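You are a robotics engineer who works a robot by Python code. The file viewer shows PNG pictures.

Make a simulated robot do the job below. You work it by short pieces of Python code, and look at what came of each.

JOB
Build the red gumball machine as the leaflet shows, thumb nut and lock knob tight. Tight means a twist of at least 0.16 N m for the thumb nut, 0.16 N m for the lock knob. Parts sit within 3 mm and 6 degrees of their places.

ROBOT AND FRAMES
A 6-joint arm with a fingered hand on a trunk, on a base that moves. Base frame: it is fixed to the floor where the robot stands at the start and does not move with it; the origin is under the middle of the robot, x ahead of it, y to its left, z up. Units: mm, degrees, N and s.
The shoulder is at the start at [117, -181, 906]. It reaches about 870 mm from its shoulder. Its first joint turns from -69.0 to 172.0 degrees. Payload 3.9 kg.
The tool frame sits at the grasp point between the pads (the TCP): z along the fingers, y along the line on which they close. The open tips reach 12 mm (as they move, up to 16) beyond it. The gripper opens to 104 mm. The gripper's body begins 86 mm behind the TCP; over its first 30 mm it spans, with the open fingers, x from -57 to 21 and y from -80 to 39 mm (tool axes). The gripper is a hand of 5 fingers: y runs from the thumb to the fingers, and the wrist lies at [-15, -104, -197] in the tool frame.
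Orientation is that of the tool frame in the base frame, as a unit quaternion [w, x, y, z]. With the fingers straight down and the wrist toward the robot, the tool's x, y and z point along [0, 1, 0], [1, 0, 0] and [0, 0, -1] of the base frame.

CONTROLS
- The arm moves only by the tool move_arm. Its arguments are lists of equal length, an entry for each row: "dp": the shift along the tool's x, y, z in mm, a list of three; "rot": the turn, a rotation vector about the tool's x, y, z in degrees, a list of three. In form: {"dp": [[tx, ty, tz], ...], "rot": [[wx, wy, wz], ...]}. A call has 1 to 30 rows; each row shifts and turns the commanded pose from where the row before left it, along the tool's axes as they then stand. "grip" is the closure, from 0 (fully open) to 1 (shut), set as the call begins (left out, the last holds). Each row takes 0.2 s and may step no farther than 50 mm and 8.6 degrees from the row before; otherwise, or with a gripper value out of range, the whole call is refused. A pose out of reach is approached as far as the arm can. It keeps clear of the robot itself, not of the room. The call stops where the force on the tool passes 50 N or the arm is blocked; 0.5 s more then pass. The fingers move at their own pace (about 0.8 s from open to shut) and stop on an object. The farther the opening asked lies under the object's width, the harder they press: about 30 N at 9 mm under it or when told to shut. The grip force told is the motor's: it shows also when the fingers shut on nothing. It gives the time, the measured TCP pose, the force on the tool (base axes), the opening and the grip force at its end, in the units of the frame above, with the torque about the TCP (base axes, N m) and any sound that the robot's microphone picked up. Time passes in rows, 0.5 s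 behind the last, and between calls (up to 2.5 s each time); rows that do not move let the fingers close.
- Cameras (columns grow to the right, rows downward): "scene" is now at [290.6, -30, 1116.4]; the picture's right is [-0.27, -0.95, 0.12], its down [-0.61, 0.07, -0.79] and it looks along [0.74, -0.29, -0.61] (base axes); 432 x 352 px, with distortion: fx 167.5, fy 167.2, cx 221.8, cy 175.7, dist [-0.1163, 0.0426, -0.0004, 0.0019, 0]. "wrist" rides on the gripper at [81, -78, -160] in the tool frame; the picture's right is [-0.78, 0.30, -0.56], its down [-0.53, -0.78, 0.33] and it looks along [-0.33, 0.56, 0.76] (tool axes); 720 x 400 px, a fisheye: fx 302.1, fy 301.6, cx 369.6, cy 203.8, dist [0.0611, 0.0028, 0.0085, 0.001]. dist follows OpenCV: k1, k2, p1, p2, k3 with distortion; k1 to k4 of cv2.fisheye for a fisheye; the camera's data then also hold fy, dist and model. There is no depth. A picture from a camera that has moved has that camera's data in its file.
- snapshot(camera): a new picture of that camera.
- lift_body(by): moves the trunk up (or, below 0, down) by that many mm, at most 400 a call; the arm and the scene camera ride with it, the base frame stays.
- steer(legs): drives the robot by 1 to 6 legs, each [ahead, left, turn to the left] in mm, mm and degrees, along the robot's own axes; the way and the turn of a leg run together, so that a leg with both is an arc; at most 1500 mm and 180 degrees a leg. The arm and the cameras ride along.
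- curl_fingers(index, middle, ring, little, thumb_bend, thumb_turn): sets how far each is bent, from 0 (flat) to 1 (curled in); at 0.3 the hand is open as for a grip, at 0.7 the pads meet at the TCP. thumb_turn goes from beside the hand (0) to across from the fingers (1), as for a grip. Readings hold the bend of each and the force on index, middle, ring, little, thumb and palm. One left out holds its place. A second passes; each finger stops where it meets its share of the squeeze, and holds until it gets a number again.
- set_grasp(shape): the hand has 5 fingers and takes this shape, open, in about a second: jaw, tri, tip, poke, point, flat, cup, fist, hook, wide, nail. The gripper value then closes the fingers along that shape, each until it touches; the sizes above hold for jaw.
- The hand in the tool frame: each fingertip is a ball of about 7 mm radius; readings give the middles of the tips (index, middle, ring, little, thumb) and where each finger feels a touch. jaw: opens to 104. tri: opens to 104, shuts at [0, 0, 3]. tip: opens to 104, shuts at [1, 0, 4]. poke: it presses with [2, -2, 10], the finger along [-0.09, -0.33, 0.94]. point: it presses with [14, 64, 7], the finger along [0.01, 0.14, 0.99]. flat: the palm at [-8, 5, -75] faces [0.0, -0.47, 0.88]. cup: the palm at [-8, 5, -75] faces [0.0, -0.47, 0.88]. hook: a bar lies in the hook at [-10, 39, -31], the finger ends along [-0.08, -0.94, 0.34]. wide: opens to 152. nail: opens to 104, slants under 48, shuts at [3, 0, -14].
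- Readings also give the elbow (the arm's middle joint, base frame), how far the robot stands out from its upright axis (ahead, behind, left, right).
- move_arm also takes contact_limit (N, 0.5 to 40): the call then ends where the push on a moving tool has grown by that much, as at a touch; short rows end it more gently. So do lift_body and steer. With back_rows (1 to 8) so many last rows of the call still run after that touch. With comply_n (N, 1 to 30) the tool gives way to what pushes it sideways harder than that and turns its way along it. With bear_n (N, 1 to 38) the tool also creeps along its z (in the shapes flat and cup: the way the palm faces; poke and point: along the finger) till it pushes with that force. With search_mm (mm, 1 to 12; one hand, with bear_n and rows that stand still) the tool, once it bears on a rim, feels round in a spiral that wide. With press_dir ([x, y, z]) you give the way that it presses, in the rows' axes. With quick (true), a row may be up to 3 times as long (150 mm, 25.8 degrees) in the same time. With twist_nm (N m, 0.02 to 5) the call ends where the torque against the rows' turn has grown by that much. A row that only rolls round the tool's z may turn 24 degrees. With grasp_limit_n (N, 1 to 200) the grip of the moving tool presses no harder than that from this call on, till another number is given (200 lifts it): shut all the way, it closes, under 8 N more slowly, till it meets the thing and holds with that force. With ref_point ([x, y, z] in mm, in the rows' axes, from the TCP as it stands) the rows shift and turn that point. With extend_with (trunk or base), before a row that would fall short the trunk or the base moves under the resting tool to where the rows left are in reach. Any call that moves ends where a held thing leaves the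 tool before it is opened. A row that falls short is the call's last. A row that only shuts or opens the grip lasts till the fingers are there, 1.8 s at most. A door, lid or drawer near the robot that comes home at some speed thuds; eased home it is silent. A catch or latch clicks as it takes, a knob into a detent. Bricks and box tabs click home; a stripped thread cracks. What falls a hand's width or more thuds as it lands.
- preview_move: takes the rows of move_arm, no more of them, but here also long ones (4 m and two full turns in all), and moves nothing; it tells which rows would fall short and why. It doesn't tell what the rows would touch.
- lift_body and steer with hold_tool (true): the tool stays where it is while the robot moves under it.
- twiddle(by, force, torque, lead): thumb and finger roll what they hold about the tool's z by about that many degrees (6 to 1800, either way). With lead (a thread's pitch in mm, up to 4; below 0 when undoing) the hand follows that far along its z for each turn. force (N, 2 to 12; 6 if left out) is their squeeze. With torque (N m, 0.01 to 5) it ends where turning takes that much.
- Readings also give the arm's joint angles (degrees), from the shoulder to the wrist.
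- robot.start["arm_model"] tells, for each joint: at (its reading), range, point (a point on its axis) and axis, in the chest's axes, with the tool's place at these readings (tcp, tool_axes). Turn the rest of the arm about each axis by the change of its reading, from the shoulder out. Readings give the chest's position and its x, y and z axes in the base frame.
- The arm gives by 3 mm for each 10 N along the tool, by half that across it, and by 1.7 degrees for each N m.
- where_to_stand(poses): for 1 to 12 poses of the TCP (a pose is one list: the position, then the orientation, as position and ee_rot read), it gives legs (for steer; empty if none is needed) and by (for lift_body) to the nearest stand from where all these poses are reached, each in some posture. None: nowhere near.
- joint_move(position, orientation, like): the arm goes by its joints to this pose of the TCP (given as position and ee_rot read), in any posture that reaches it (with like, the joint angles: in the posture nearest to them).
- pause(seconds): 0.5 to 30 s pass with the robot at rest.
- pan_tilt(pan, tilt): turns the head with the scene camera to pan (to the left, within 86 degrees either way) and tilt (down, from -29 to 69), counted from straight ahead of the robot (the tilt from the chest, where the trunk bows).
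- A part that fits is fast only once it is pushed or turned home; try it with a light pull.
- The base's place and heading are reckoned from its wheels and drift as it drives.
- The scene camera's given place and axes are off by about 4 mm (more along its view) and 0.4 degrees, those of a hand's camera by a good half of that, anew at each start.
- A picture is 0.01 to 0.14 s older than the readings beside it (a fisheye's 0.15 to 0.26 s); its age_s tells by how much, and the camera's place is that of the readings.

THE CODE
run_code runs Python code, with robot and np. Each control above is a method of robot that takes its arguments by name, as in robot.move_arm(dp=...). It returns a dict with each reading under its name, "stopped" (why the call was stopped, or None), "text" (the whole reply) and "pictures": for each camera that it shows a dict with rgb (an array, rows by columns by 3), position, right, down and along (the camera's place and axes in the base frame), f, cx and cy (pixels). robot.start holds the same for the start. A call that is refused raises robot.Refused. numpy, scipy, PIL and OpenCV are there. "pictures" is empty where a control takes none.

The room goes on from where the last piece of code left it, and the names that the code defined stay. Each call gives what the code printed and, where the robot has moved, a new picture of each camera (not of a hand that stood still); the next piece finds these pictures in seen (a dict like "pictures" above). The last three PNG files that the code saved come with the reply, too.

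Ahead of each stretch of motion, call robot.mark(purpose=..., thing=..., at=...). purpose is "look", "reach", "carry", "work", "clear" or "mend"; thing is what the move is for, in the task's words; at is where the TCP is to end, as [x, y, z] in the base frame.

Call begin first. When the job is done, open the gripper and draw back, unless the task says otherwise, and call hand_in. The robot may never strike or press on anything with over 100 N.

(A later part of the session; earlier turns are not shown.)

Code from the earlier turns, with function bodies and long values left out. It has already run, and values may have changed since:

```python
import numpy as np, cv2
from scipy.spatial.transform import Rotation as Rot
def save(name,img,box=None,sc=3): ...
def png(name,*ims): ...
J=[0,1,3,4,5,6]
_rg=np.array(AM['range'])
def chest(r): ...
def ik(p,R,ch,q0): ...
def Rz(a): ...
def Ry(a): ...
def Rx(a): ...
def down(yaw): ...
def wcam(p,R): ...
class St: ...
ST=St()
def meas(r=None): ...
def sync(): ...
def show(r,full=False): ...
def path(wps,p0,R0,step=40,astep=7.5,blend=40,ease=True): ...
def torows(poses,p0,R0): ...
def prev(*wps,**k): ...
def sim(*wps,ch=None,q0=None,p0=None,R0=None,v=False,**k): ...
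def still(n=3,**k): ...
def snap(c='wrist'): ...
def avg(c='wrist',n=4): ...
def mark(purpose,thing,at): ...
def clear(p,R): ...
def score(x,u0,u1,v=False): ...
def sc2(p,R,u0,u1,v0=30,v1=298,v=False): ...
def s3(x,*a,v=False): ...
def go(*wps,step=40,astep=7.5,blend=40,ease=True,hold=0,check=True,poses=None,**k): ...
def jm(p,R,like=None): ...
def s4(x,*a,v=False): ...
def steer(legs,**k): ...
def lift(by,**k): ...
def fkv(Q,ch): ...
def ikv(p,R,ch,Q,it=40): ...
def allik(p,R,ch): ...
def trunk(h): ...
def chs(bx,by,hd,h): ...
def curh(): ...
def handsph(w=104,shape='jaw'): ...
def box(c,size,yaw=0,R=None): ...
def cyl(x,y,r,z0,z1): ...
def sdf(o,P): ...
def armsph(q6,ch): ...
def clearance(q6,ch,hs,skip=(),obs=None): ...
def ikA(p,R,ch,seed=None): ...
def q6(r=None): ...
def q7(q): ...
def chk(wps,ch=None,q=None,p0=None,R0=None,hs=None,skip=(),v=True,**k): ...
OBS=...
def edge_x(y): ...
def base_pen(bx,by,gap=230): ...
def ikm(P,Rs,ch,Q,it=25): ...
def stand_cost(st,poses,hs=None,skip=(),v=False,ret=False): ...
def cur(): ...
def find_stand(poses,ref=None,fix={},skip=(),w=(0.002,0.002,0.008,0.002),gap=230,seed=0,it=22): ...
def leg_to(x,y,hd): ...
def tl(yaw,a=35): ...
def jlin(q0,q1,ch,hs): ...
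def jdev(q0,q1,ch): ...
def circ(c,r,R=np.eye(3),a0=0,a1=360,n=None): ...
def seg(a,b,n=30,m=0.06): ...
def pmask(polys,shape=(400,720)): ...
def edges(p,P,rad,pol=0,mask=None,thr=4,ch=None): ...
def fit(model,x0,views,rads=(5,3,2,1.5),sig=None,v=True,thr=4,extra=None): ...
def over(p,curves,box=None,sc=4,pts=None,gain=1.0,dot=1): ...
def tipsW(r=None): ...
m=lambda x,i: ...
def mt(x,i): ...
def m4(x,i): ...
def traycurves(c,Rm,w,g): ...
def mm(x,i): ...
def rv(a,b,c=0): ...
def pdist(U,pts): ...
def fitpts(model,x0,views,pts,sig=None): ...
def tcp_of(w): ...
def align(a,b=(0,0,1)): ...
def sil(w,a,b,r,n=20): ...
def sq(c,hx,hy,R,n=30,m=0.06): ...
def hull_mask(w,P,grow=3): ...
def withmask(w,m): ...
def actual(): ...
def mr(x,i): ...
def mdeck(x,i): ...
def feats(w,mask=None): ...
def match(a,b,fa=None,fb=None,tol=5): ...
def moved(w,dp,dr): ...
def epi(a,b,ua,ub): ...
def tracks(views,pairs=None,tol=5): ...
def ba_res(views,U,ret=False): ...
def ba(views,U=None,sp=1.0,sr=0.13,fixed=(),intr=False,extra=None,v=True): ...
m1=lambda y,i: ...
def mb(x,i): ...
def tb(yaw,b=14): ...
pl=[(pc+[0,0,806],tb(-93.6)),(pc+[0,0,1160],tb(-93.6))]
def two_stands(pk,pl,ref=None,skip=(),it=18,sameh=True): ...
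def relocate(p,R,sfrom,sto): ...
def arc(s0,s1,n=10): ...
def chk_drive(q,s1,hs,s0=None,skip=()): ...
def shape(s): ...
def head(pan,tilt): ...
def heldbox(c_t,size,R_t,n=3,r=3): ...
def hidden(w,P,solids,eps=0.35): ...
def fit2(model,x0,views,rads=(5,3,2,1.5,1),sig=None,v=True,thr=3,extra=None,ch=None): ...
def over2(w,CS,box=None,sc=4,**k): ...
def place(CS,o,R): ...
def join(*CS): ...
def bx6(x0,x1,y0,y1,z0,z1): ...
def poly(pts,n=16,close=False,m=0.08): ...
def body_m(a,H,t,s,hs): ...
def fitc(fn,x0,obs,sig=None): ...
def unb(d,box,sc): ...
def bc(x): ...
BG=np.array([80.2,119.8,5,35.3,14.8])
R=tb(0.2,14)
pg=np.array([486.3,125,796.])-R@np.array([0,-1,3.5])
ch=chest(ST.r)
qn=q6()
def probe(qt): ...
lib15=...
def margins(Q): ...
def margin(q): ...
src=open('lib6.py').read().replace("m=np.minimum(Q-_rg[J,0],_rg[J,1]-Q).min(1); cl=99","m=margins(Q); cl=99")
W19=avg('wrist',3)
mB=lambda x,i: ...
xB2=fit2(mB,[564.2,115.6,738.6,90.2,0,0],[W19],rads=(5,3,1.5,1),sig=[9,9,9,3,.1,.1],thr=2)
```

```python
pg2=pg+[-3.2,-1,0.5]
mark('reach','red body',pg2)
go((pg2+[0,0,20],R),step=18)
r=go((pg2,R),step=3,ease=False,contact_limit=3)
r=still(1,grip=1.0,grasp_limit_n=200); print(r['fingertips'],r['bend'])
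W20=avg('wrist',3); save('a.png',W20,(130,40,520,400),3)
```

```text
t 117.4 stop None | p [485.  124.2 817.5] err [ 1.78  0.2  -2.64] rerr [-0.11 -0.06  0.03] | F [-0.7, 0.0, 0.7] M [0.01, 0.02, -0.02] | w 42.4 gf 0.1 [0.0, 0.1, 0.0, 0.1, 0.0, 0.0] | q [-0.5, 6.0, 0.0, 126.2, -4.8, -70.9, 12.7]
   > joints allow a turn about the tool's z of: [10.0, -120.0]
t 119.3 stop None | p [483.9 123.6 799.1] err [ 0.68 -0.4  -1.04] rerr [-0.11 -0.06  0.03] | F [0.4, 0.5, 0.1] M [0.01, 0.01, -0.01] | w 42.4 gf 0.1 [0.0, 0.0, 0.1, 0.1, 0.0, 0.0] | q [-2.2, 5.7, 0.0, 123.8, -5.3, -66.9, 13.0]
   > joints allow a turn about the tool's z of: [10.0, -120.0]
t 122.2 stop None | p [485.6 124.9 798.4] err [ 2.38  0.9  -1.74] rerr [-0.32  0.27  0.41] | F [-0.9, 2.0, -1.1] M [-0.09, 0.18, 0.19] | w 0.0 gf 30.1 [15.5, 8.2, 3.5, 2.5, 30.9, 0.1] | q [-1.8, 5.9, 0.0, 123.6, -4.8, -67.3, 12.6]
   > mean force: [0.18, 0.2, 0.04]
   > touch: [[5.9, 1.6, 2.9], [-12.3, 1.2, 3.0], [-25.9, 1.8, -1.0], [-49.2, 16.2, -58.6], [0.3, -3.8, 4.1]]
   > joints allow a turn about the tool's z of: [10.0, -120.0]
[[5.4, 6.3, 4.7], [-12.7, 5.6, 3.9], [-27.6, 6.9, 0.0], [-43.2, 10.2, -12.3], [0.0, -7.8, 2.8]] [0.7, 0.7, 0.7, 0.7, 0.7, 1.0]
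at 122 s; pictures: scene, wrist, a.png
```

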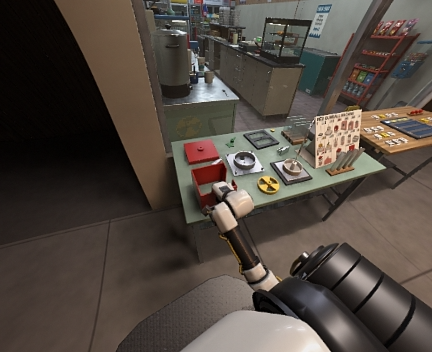

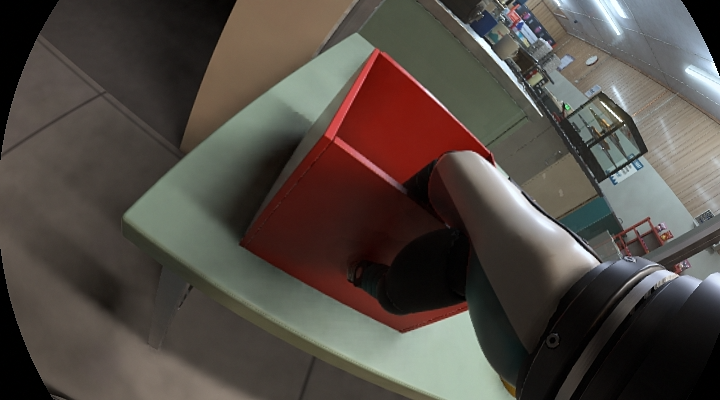

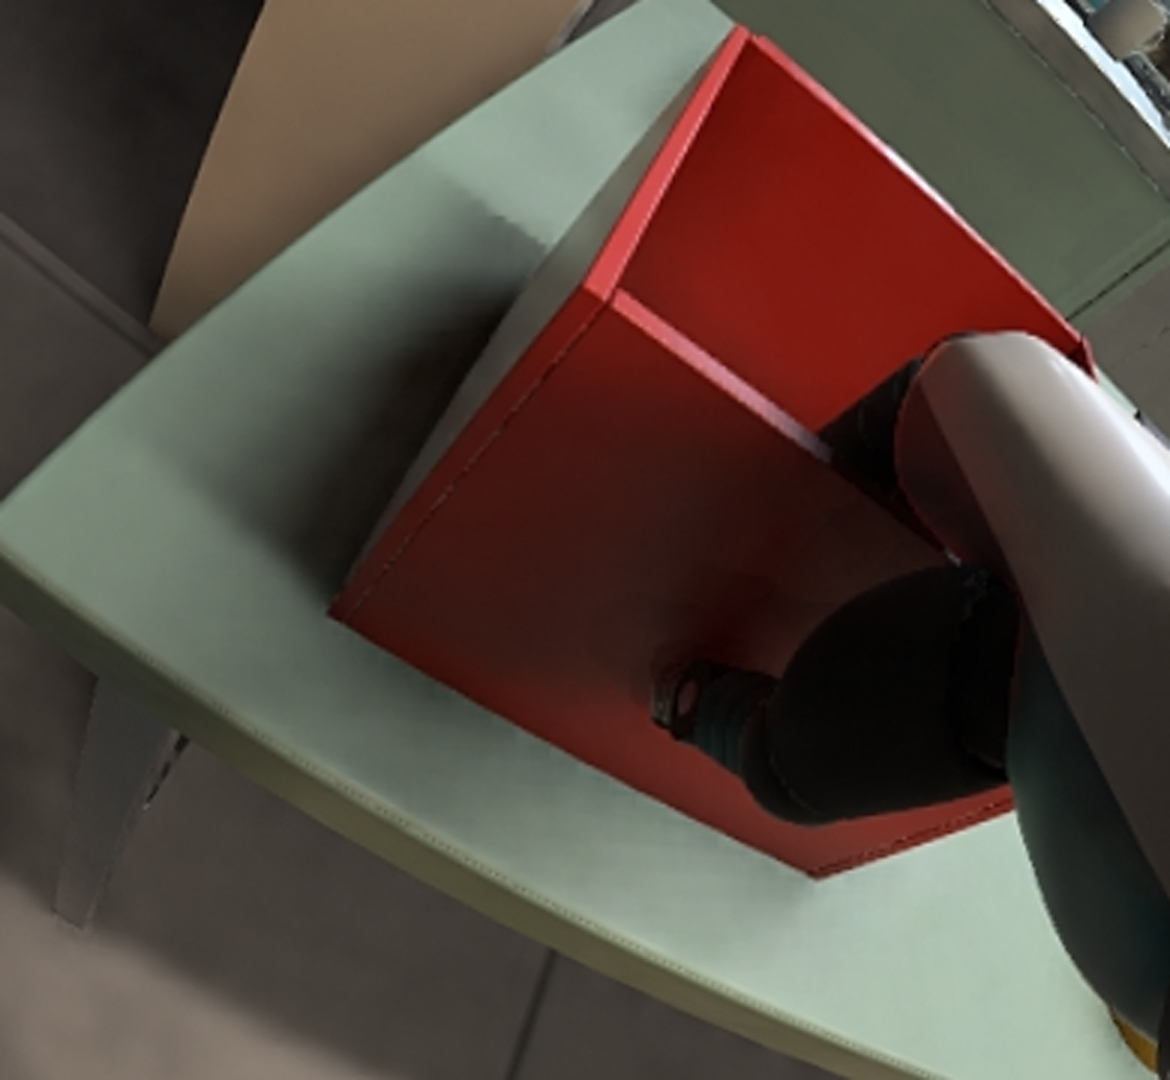

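```python
mark('carry','red body',pg2+[0,0,90])
poses=path([(pg2+[0,0,12],R)],ST.p,R,step=5,ease=False)+path([(pg2+[5,0,90],R)],pg2+[0,0,12],R,step=20)
r=go(poses=poses,hold=2)
W21=avg('wrist',3)
BM=pmask([[(402,180),(440,150),(482,148),(540,200),(600,254),(640,250),(720,285),(720,400),(505,400),(470,305),(395,318),(375,298),(344,284),(346,255),(388,260),(400,240),(445,228),(405,198)]])
W21['mask']=BM; W20['mask']=BM
xB3=fit2(mB,xB2,[W20],rads=(6,4,2,1.5,1),sig=[9,9,9,3,3,3],thr=1.5)
d=W21['position']-W20['position']
xB4=fit2(mB,xB3+np.r_[d,0,0,0],[W21],rads=(8,5,3,2,1.5,1),sig=[9,9,9,3,5,5],thr=1.5)
png('a.png',over2(W20,mB(xB3,0),(220,30,520,360),3,gain=1.4),over2(W21,mB(xB4,0),(220,30,520,360),3,gain=1.4))
```

```text
t 124.9 stop None | p [490.3 127.9 887.4] err [ 2.08  3.9  -2.74] rerr [0.28 0.35 0.16] | F [-0.7, 0.1, -9.0] M [0.07, 0.69, 0.0] | w 0.0 gf 30.6 [20.8, 7.6, 2.0, 1.3, 31.6, 0.1] | q [8.1, 7.1, 0.0, 132.7, -2.8, -86.1, 11.8]
   > mean force: [0.14, 0.11, -8.83]
   > touch: [[7.2, 1.6, 2.1], [-8.8, 1.0, 2.2], [-26.3, -0.1, -2.0], [-48.8, 13.5, -58.5], [0.7, -4.2, 4.0]]
   > joints allow a turn about the tool's z of: [10.0, -110.0]
x [564.37 114.5  737.44  90.22   0.     0.  ] 
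 sd [0.21 0.12 0.2  0.05 0.07 0.08] n [110] mad [0.08]
x [564.82 111.68 821.34  84.77   1.02   2.81] 
 sd [0.19 0.16 0.16 0.1  0.08 0.07] n [107] mad [0.11]
box (220, 30, 520, 360) sc 3
box (220, 30, 520, 360) sc 3
at 125 s; pictures: scene, wrist, a.png
```

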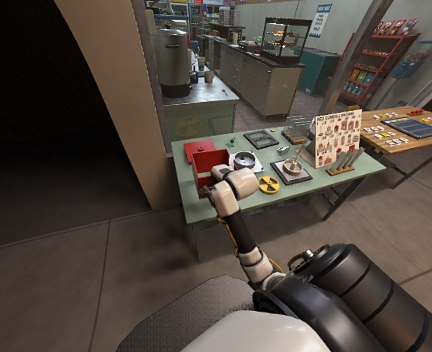

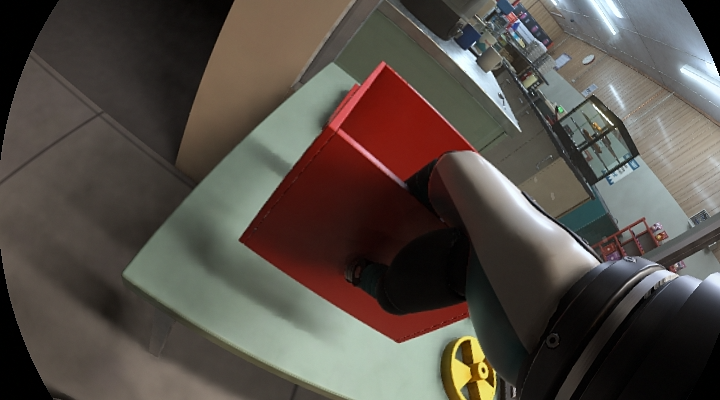

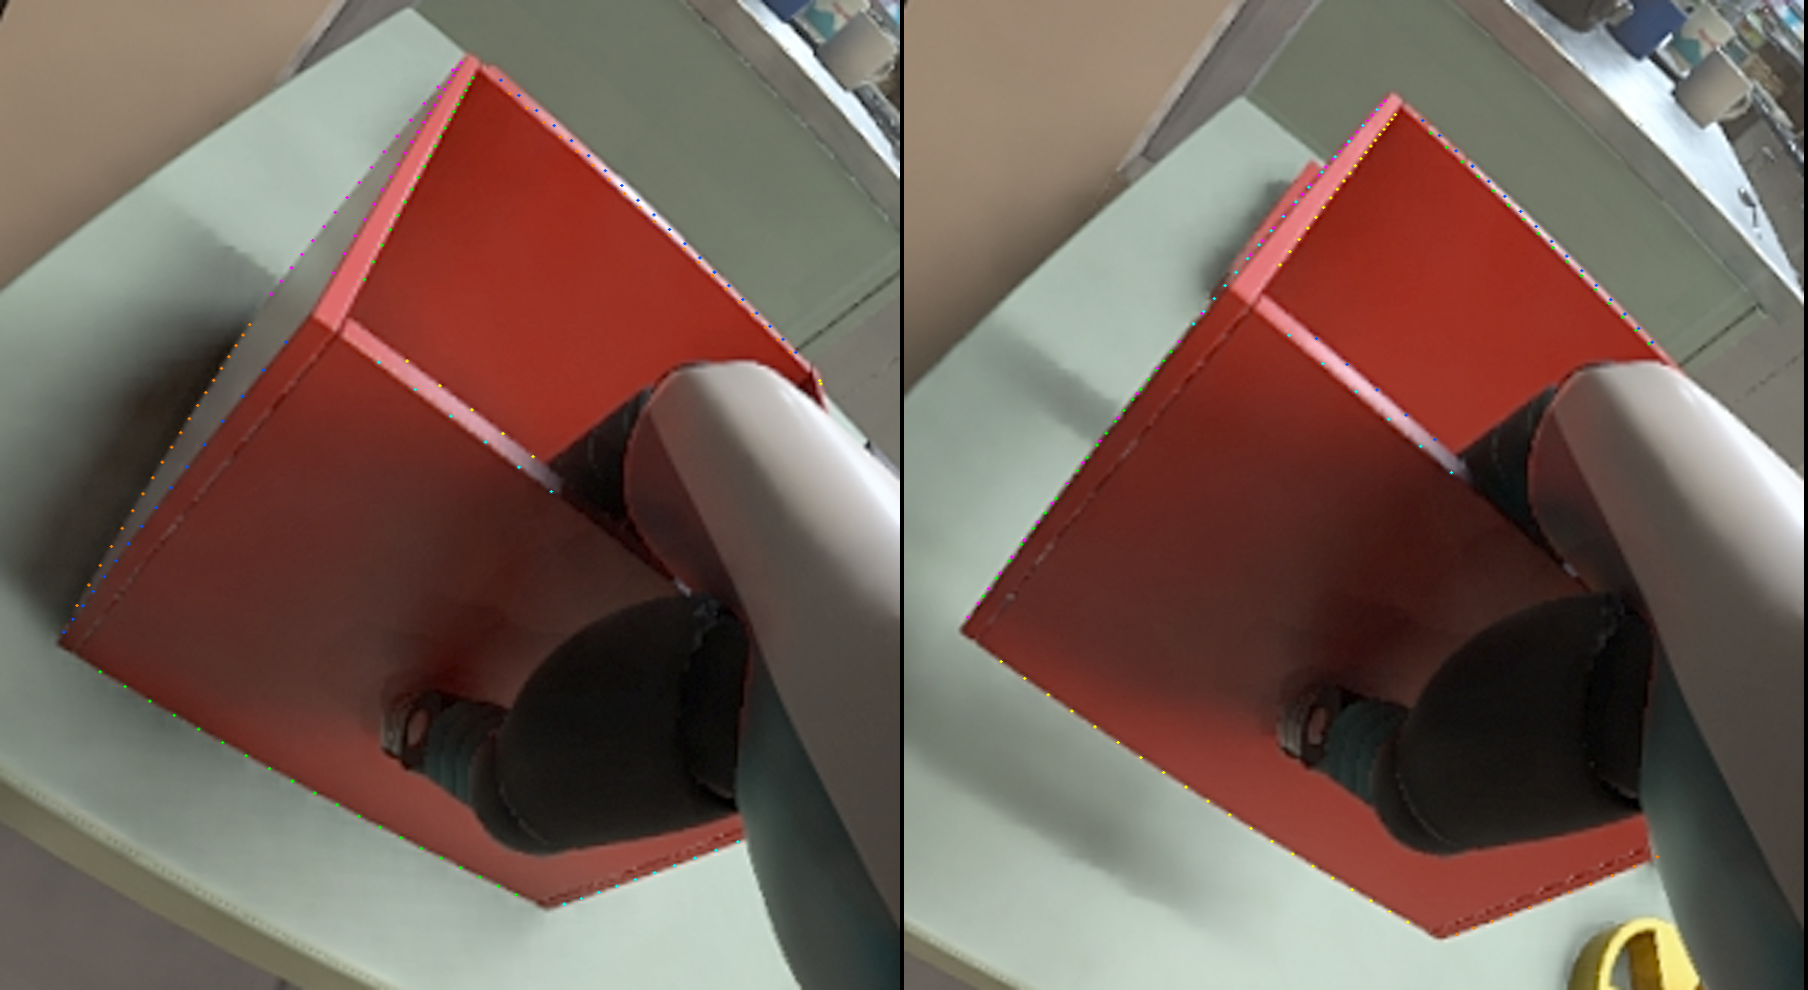

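```python
def inhand(w,o,Rm):
    p,R=tcp_of(w); return R.T@(np.asarray(o)-p),R.T@Rm
def toolfor(o,Rm,ih):
    R=Rm@ih[1].T; return np.asarray(o,float)-R@ih[0],R
ihB=inhand(W21,xB4[:3],rv(xB4[4],xB4[5])@Rz(xB4[3]))
hsB=np.r_[handsph(5),np.c_[np.concatenate([np.concatenate(sq([0,0,z],80,80,np.eye(3),n=14,m=0)) for z in(0,40,80,120)])@ihB[1].T+ihB[0],np.full(224,1)]]
OBS.pop('body',None)
wp=[toolfor([600,90,900],Rz(78),ihB),toolfor([640,-90,1040],Rz(38),ihB),toolfor([600,-250,1104],Rz(8),ihB),toolfor([566,-355,1104],Rz(-3.6),ihB)]
o=chk(wp,hs=hsB,blend=40); print(wp[-1][0])
chk([toolfor([566,-355,749],Rz(-3.6),ihB)],q=o['q'],p0=wp[-1][0],R0=wp[-1][1],hs=hsB)
```

```text
err 0.0 sv 56 margin 7 dq 9 q [ 80.  36.  47. -39. -97.  50.] {'rod': (21, 41), 'deck': (63, 38), 'coin': (67, 42), 'table': (81, 38)}
[ 579.9  -276.96 1164.73]
err 0.0 sv 52 margin 18 dq 7 q [ 43.  32.  41. -29. -75.  84.] {'table': (8, 50), 'rod': (43, 23), 'wheel': (51, 77), 'chute': (58, 56)}
at 125 s; pictures: none, as the robot has not moved
```

```python
mark('carry','red body',wp[-1][0])
r=go(*wp,step=30,astep=5.5,blend=40,hold=1)
W22=avg('wrist',3); W22['mask']=BM; S22=avg('scene',3)
p,R_=tcp_of(W22)
mB2=lambda x,i: place(body_m(*BG),x[:3],rv(*x[3:6])@Rb)
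Rb=R_@ihB[1]
xb=fit2(mB2,np.r_[p+R_@ihB[0],0,0,0],[W22],rads=(6,4,2,1.5,1),sig=[9,9,9,5,5,5],thr=1.5)
print(Rot.from_matrix(rv(*xb[3:])@Rb).as_euler('xyz',degrees=True))
png('a.png',over2(W22,mB2(xb,0),(150,30,520,400),3,gain=1.4)); save('b.png',S22,(220,80,350,220),7)
```

```text
t 130.6 stop None | p [ 582.  -277.1 1164. ] err [ 2.1  -0.14 -0.73] rerr [ 0.17  0.37 -0.11] | F [-0.8, -0.5, -8.4] M [0.68, -0.07, 0.0] | w 0.0 gf 30.0 [20.8, 8.9, 2.1, 1.6, 33.4, 0.0] | q [80.5, 35.4, 0.0, 47.2, -39.6, -96.9, 49.7]
   > touch: [[6.0, 1.8, 1.5], [-13.2, 0.1, 2.1], [-26.1, -1.3, -1.8], [-48.4, 11.4, -59.3], [-1.2, -5.6, 3.7]]
   > joints allow a turn about the tool's z of: [20.0, -110.0]
x [ 566.   -356.3  1100.82    0.1    -0.24   -0.63] 
 sd [0.33 0.44 0.25 0.1  0.17 0.2 ] n [55] mad [0.15]
[ 0.17 -0.09 -4.08]
box (150, 30, 520, 400) sc 3
at 131 s; pictures: scene, wrist, a.png, b.png
```

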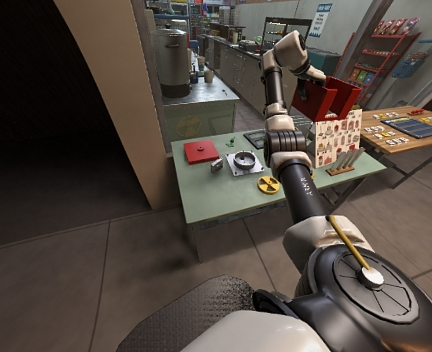

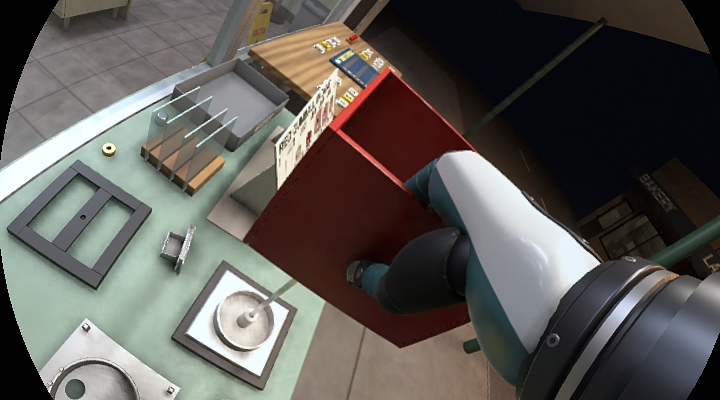

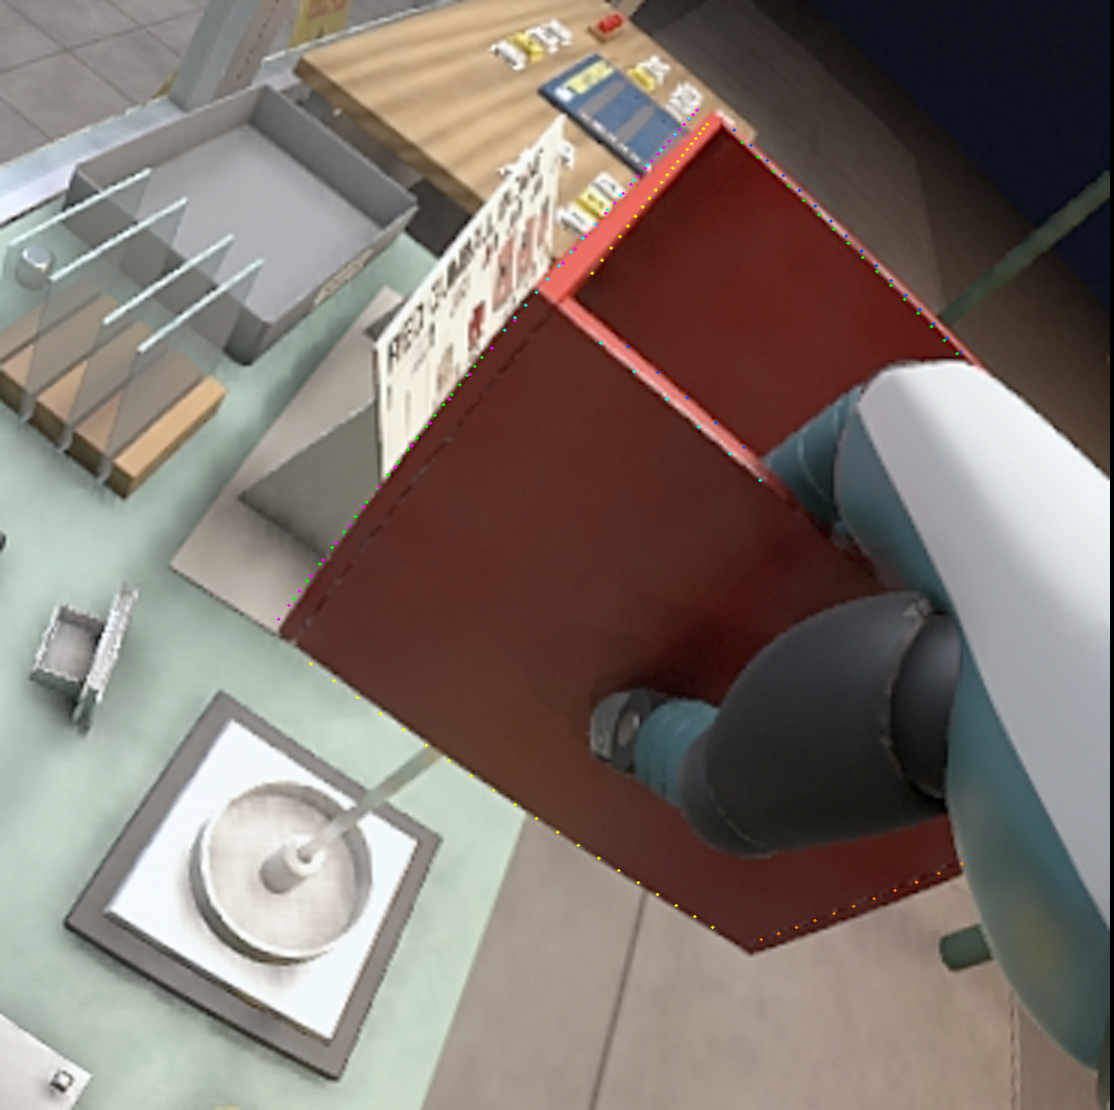

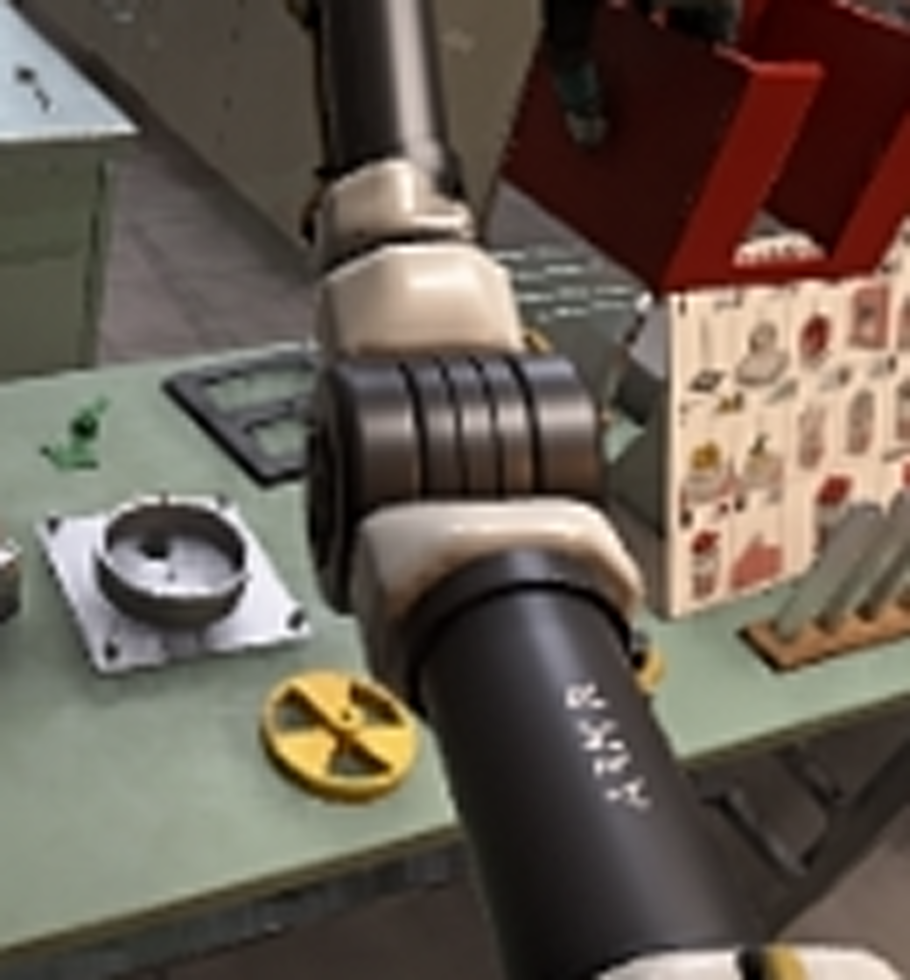

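```python
lib16=r'''
def base_m(hb=90.3,hp=71.5,dz=10,tb=10,tray=True):
    """origin: middle of the dark base's top"""
    C=sq([0,0,0],hb,hb,np.eye(3))+sq([0,0,-tb],hb,hb,np.eye(3))+sq([0,0,dz],hp,hp,np.eye(3))
    S=[bx6(-hb,hb,-hb,hb,-tb,0),bx6(-hp,hp,-hp,hp,0,dz)]
    if tray: C+=[circ([0,0,dz+30],54.3,n=60)]; S+=[('t',np.zeros(3),np.eye(3),0,54.3,dz,dz+30)]
    return C,S
'''
open('lib16.py','w').write(lib16); exec(lib16)
bodyS=mB2(xb,0)[1]
def mBase(x,i):
    C,S=place(base_m(),x[:3],Rz(x[3])); return C,S+bodyS
xc=fitc(lambda x:{k:x[:3]+Rz(x[3])@np.array(v) for k,v in{'a':(71.5,71.5,10),'b':(71.5,-71.5,10),'c':(-71.5,71.5,10),'d':(-71.5,-71.5,10)}.items()},[566,-355,749,-3.6],[(W22,unb({'a':(107,912),'b':(232,721),'c':(332,1036),'d':(416,841)},(150,30),3))])
xs=fit2(mBase,xc,[W22],rads=(2.5,1.5,1))
png('a.png',over2(W22,mBase(xs,0),None,6))
ihB=inhand(W22,xb[:3],rv(*xb[3:])@Rb)
pt,Rt=toolfor([xs[0],xs[1],785],Rz(xs[3]),ihB); p,R_=tcp_of(W22)
pcmd=pt-(p-ST.p); Rcmd=Rt@R_.T@ST.R; print(pcmd)
mark('carry','red body',pcmd)
r=go((np.r_[pcmd[:2],1130],Rcmd),(pcmd,Rcmd),step=28,blend=15,hold=1)
W23=avg('wrist',3); W23['mask']=BM
p,R_=tcp_of(W23); Rb=R_@ihB[1]
xb=fit2(mB2,np.r_[p+R_@ihB[0],0,0,0],[W23],rads=(6,4,2,1.5,1),sig=[9,9,9,5,5,5],thr=1.5); print(Rot.from_matrix(rv(*xb[3:])@Rb).as_euler('xyz',degrees=True))
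bodyS=mB2(xb,0)[1]
xs2=fit2(mBase,xs,[W23],rads=(4,2.5,1.5,1),sig=[5,5,2,1])
png('b.png',over2(W23,join(mB2(xb,0),mBase(xs2,0)),(190,50,500,400),3.4,gain=1.5))
```

```text
corners x [ 559.59 -359.59  751.16   -3.07] res 1.0
x [ 559.33 -360.03  751.07   -3.61] 
 sd [0.15 0.29 0.61 0.12] n [237] mad [0.09]
box (157, 246, 310, 400) sc 6
[ 572.7  -280.39  848.67]
t 134.4 stop None | p [ 573.8 -279.1  847.8] err [ 1.1   1.29 -0.87] rerr [0.09 0.02 0.15] | F [-0.6, 0.1, -8.0] M [0.68, -0.06, 0.01] | w 0.0 gf 30.7 [19.7, 8.6, 2.2, 1.9, 32.2, 0.0] | q [40.7, 35.1, 0.0, 51.2, -24.9, -81.3, 79.4]
   > touch: [[6.1, 1.8, 3.3], [-13.2, -0.2, 2.5], [-26.2, -1.1, -1.8], [-41.6, -0.7, -13.1], [-1.5, -4.1, 3.2]]
   > joints allow a turn about the tool's z of: [30.0, -130.0]
x [ 554.53 -358.66  786.48    0.      1.66   -1.97] 
 sd [0.26 0.22 0.17 0.08 0.13 0.11] n [92] mad [0.08]
[-0.05  1.47 -5.55]
x [ 563.96 -360.46  752.12   -3.67] 
 sd [0.11 0.32 0.52 0.1 ] n [50] mad [0.05]
box (190, 50, 500, 400) sc 3.4
at 134 s; pictures: scene, wrist, a.png, b.png
```

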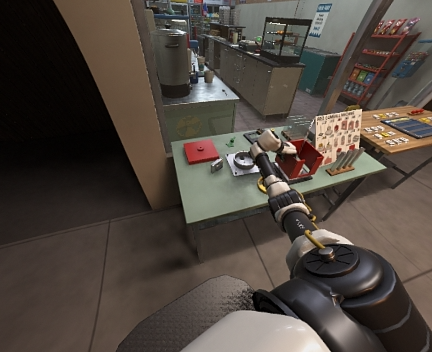

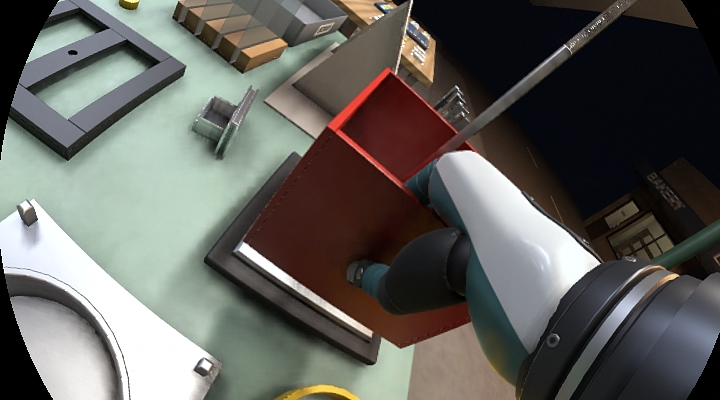

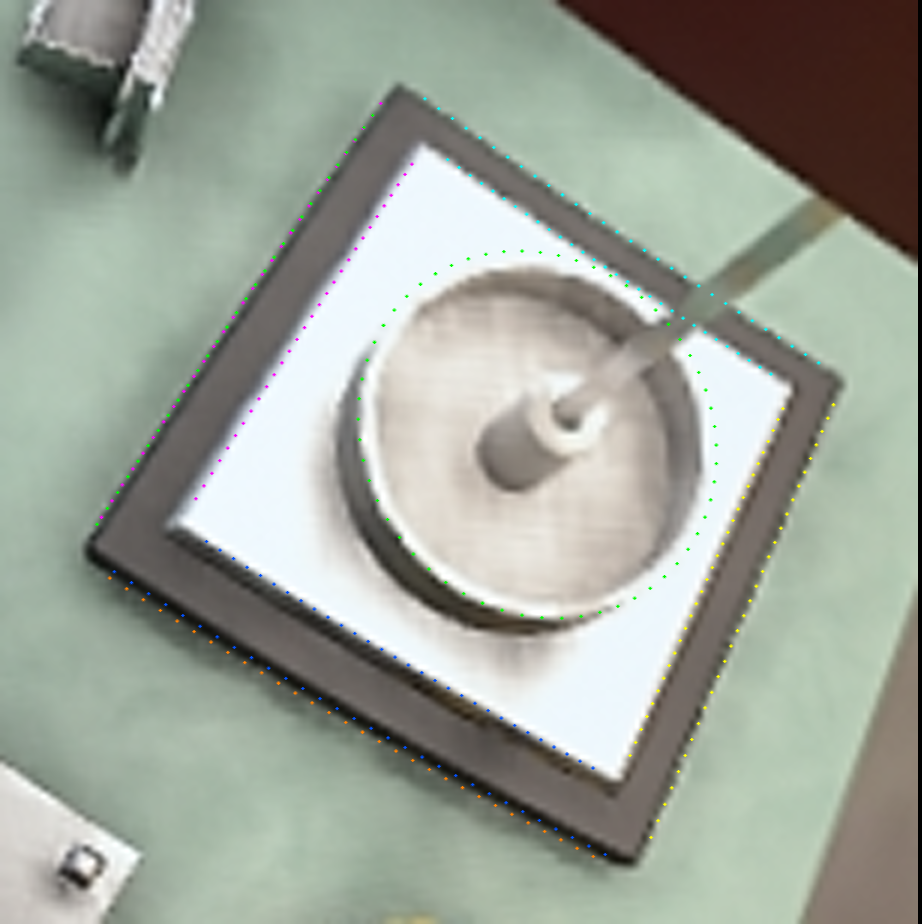

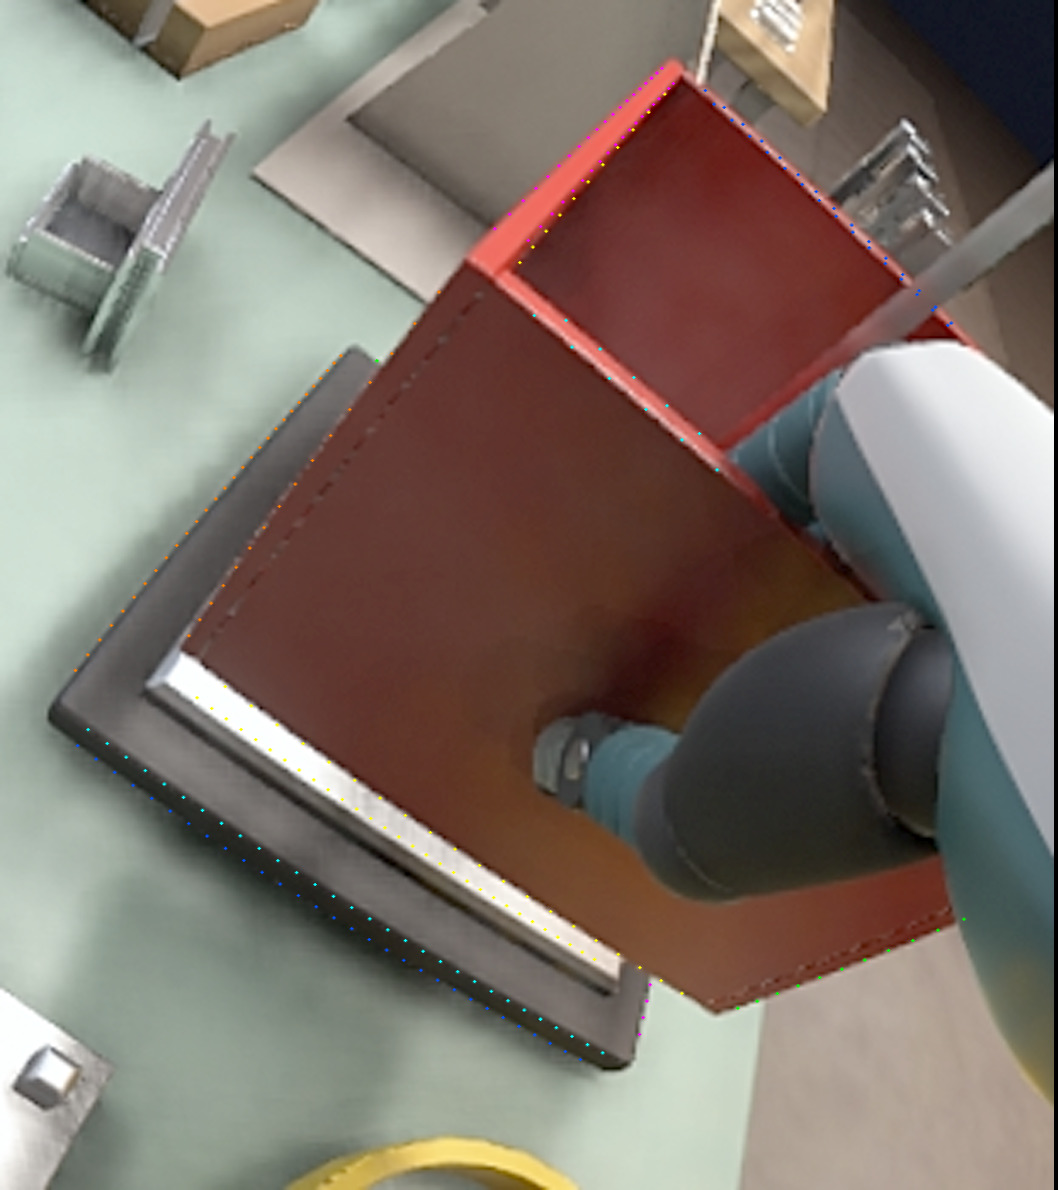

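```python
png('a.png',over(W23,[],(195,140,395,375),6,gain=1.6))
```

```text
box (195, 140, 395, 375) sc 6
at 134 s; pictures: a.png
```

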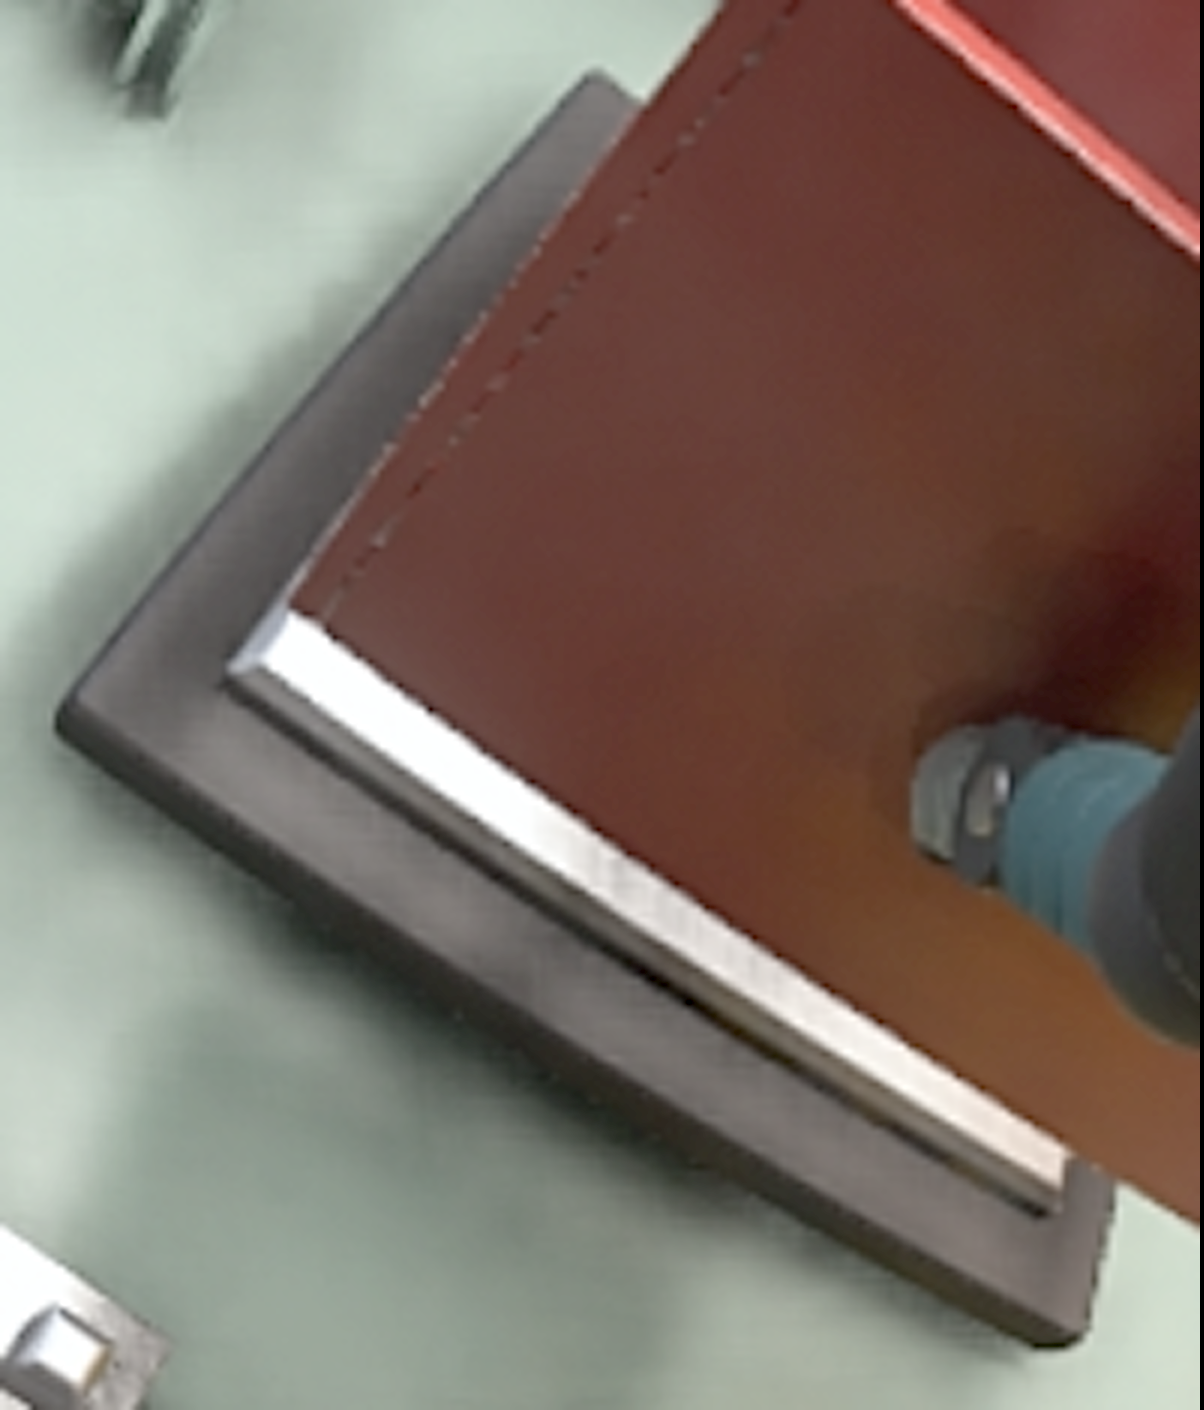

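```python
def base_m(hb=90.3,hp=71.0,dz=8,tb=10,hq=74,dq=4):
    C=sq([0,0,0],hb,hb,np.eye(3))+sq([0,0,dz],hp,hp,np.eye(3))+sq([0,0,0],hq,hq,np.eye(3))
    return C,[bx6(-hb,hb,-hb,hb,-tb,0),bx6(-hp,hp,-hp,hp,0,dz),bx6(-hq,hq,-hq,hq,0,dq)]
def fc(x):
    hp,dz,hq,dq=x[4:8]; hb=90.3
    return {k:x[:3]+Rz(x[3])@np.array(v) for k,v in{'a':(hp,hp,dz),'c':(-hp,hp,dz),'a2':(hq,hq,dq),'c2':(-hq,hq,dq),'a3':(hq,hq,0),'c3':(-hq,hq,0),'A':(hb,hb,0),'B':(hb,-hb,0),'C':(-hb,hb,0)}.items()}
xc=fitc(fc,[563,-360,751,-3.6,71.3,9,74,5],[(W23,unb({'a':(258,661),'c':(1061,1188),'a2':(228,668),'c2':(1058,1208),'a3':(222,686),'c3':(1043,1218),'A':(56,708),'B':(595,66),'C':(1084,1336)},(195,140),6))],sig=[9,9,9,3,1,2,2,2])
def mBase(x,i):
    C,S=place(base_m(90.3,x[4],x[5],10,x[6],xc[7]),x[:3],Rz(x[3])); return C,S+bodyS
xs2=fit2(mBase,xc[:7],[W23],rads=(1.5,1),sig=[5,5,3,1,.5,1,.5])
png('a.png',over2(W23,join(mB2(xb,0),mBase(xs2,0)),(195,140,420,375),5,gain=1.6))
```

```text
corners x [ 563.48 -360.99  751.8    -3.5    72.53    8.55   74.76    5.98] res 1.4
x [ 563.94 -360.78  752.11   -3.67   72.56    8.46   74.9 ] 
 sd [0.12 0.44 0.58 0.09 0.49 0.82 0.25] n [103] mad [0.05]
box (195, 140, 420, 375) sc 5
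at 134 s; pictures: a.png
```

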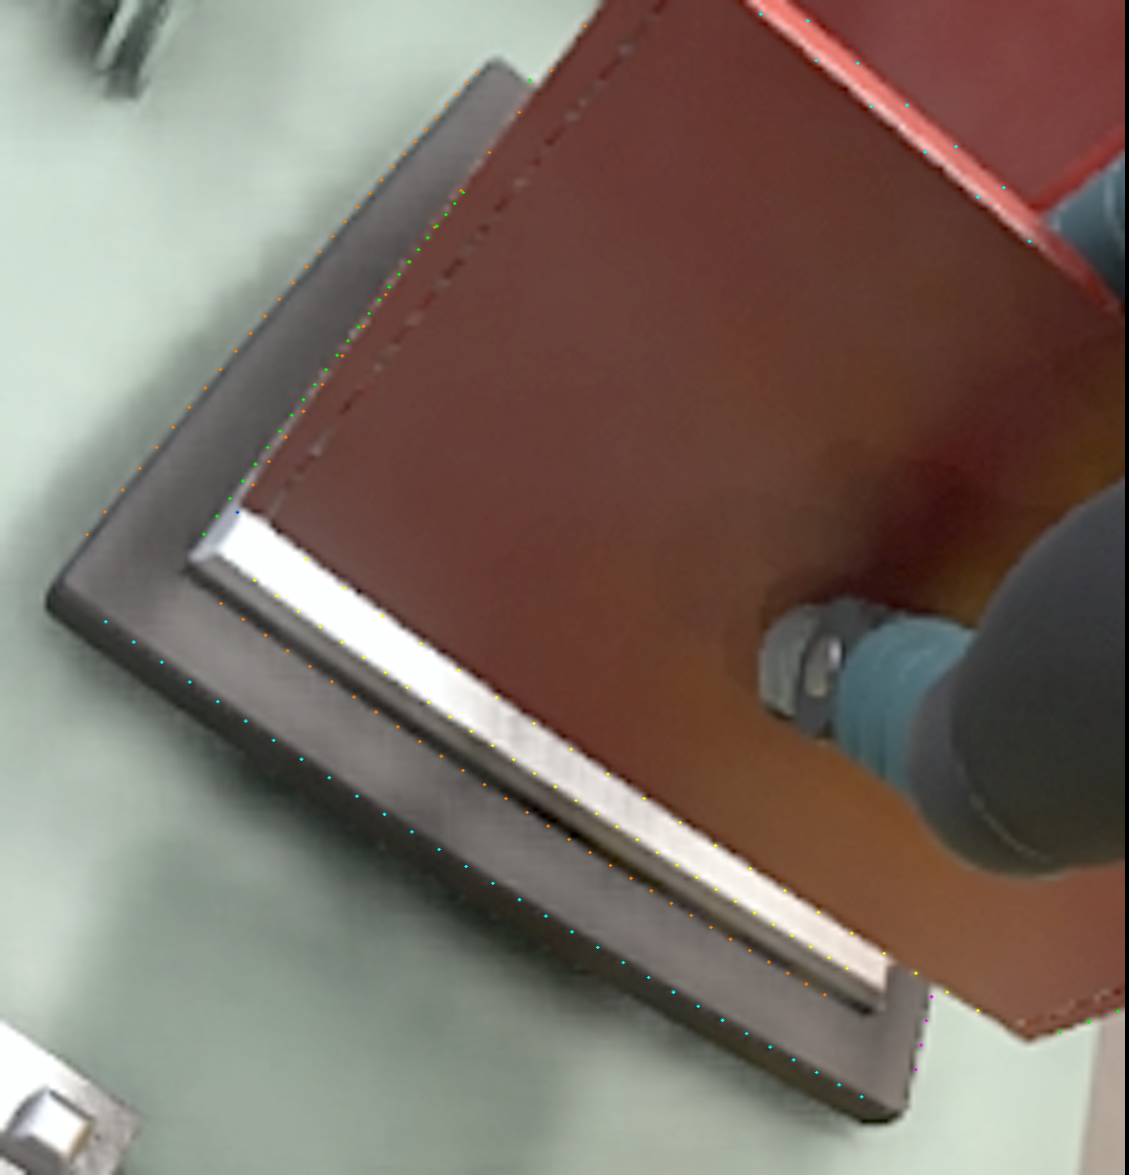

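```python
def correct(w,o,Rm,o2,Rm2):
    """command that takes a held thing seen at (o,Rm) in picture w to (o2,Rm2)"""
    p,R=tcp_of(w); pt,Rt=toolfor(o2,Rm2,inhand(w,o,Rm))
    return ST.p+(pt-p),Rt@R.T@ST.R
BASEG=(90.3,72.5,8.5,10,74.8,6)
pc_,Rc_=correct(W23,xb[:3],rv(*xb[3:])@Rb,[563.9,-360.2,767.5],Rz(-3.67))
mark('carry','red body',pc_)
go((pc_,Rc_),step=8,astep=1.2,hold=1)
W24=avg('wrist',3); W24['mask']=BM
ihB=inhand(W23,xb[:3],rv(*xb[3:])@Rb); p,R_=tcp_of(W24); Rb=R_@ihB[1]
xb=fit2(mB2,np.r_[p+R_@ihB[0],0,0,0],[W24],rads=(3,2,1.5,1),sig=[9,9,9,5,5,5],thr=1.5); print(Rot.from_matrix(rv(*xb[3:])@Rb).as_euler('xyz',degrees=True))
bodyS=mB2(xb,0)[1]
def mBase(x,i):
    C,S=place(base_m(*BASEG),x[:3],Rz(x[3])); return C,S+bodyS
xs3=fit2(mBase,xs2[:4],[W24],rads=(3,2,1.5,1),sig=[5,5,3,1])
png('a.png',over2(W24,join(mB2(xb,0),mBase(xs3,0)),(195,120,430,375),5,gain=1.6))
```

```text
t 135.6 stop None | p [ 579.9 -279.3  829. ] err [ 1.94  1.97 -1.05] rerr [-0.03  0.32 -0.17] | F [-0.8, 0.1, -8.8] M [0.7, -0.05, 0.0] | w 0.0 gf 30.4 [20.0, 8.3, 2.0, 2.2, 32.2, 0.1] | q [39.9, 34.4, 0.0, 49.0, -25.4, -77.0, 81.4]
   > touch: [[5.9, 1.4, 2.4], [-13.5, -0.4, 1.8], [-26.2, -0.6, -2.9], [-42.9, -0.4, -14.1], [-1.5, -4.0, 3.1]]
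   > joints allow a turn about the tool's z of: [20.0, -120.0]
x [ 562.07 -359.53  765.68    0.32    0.2    -0.45] 
 sd [0.27 0.36 0.19 0.09 0.14 0.09] n [85] mad [0.1]
[ 0.19  0.46 -4.49]
x [ 562.8  -345.35  776.56   -3.68] 
 sd [0.15 1.56 2.51 0.11] n [63] mad [0.07]
box (195, 120, 430, 375) sc 5
at 136 s; pictures: scene, wrist, a.png
```

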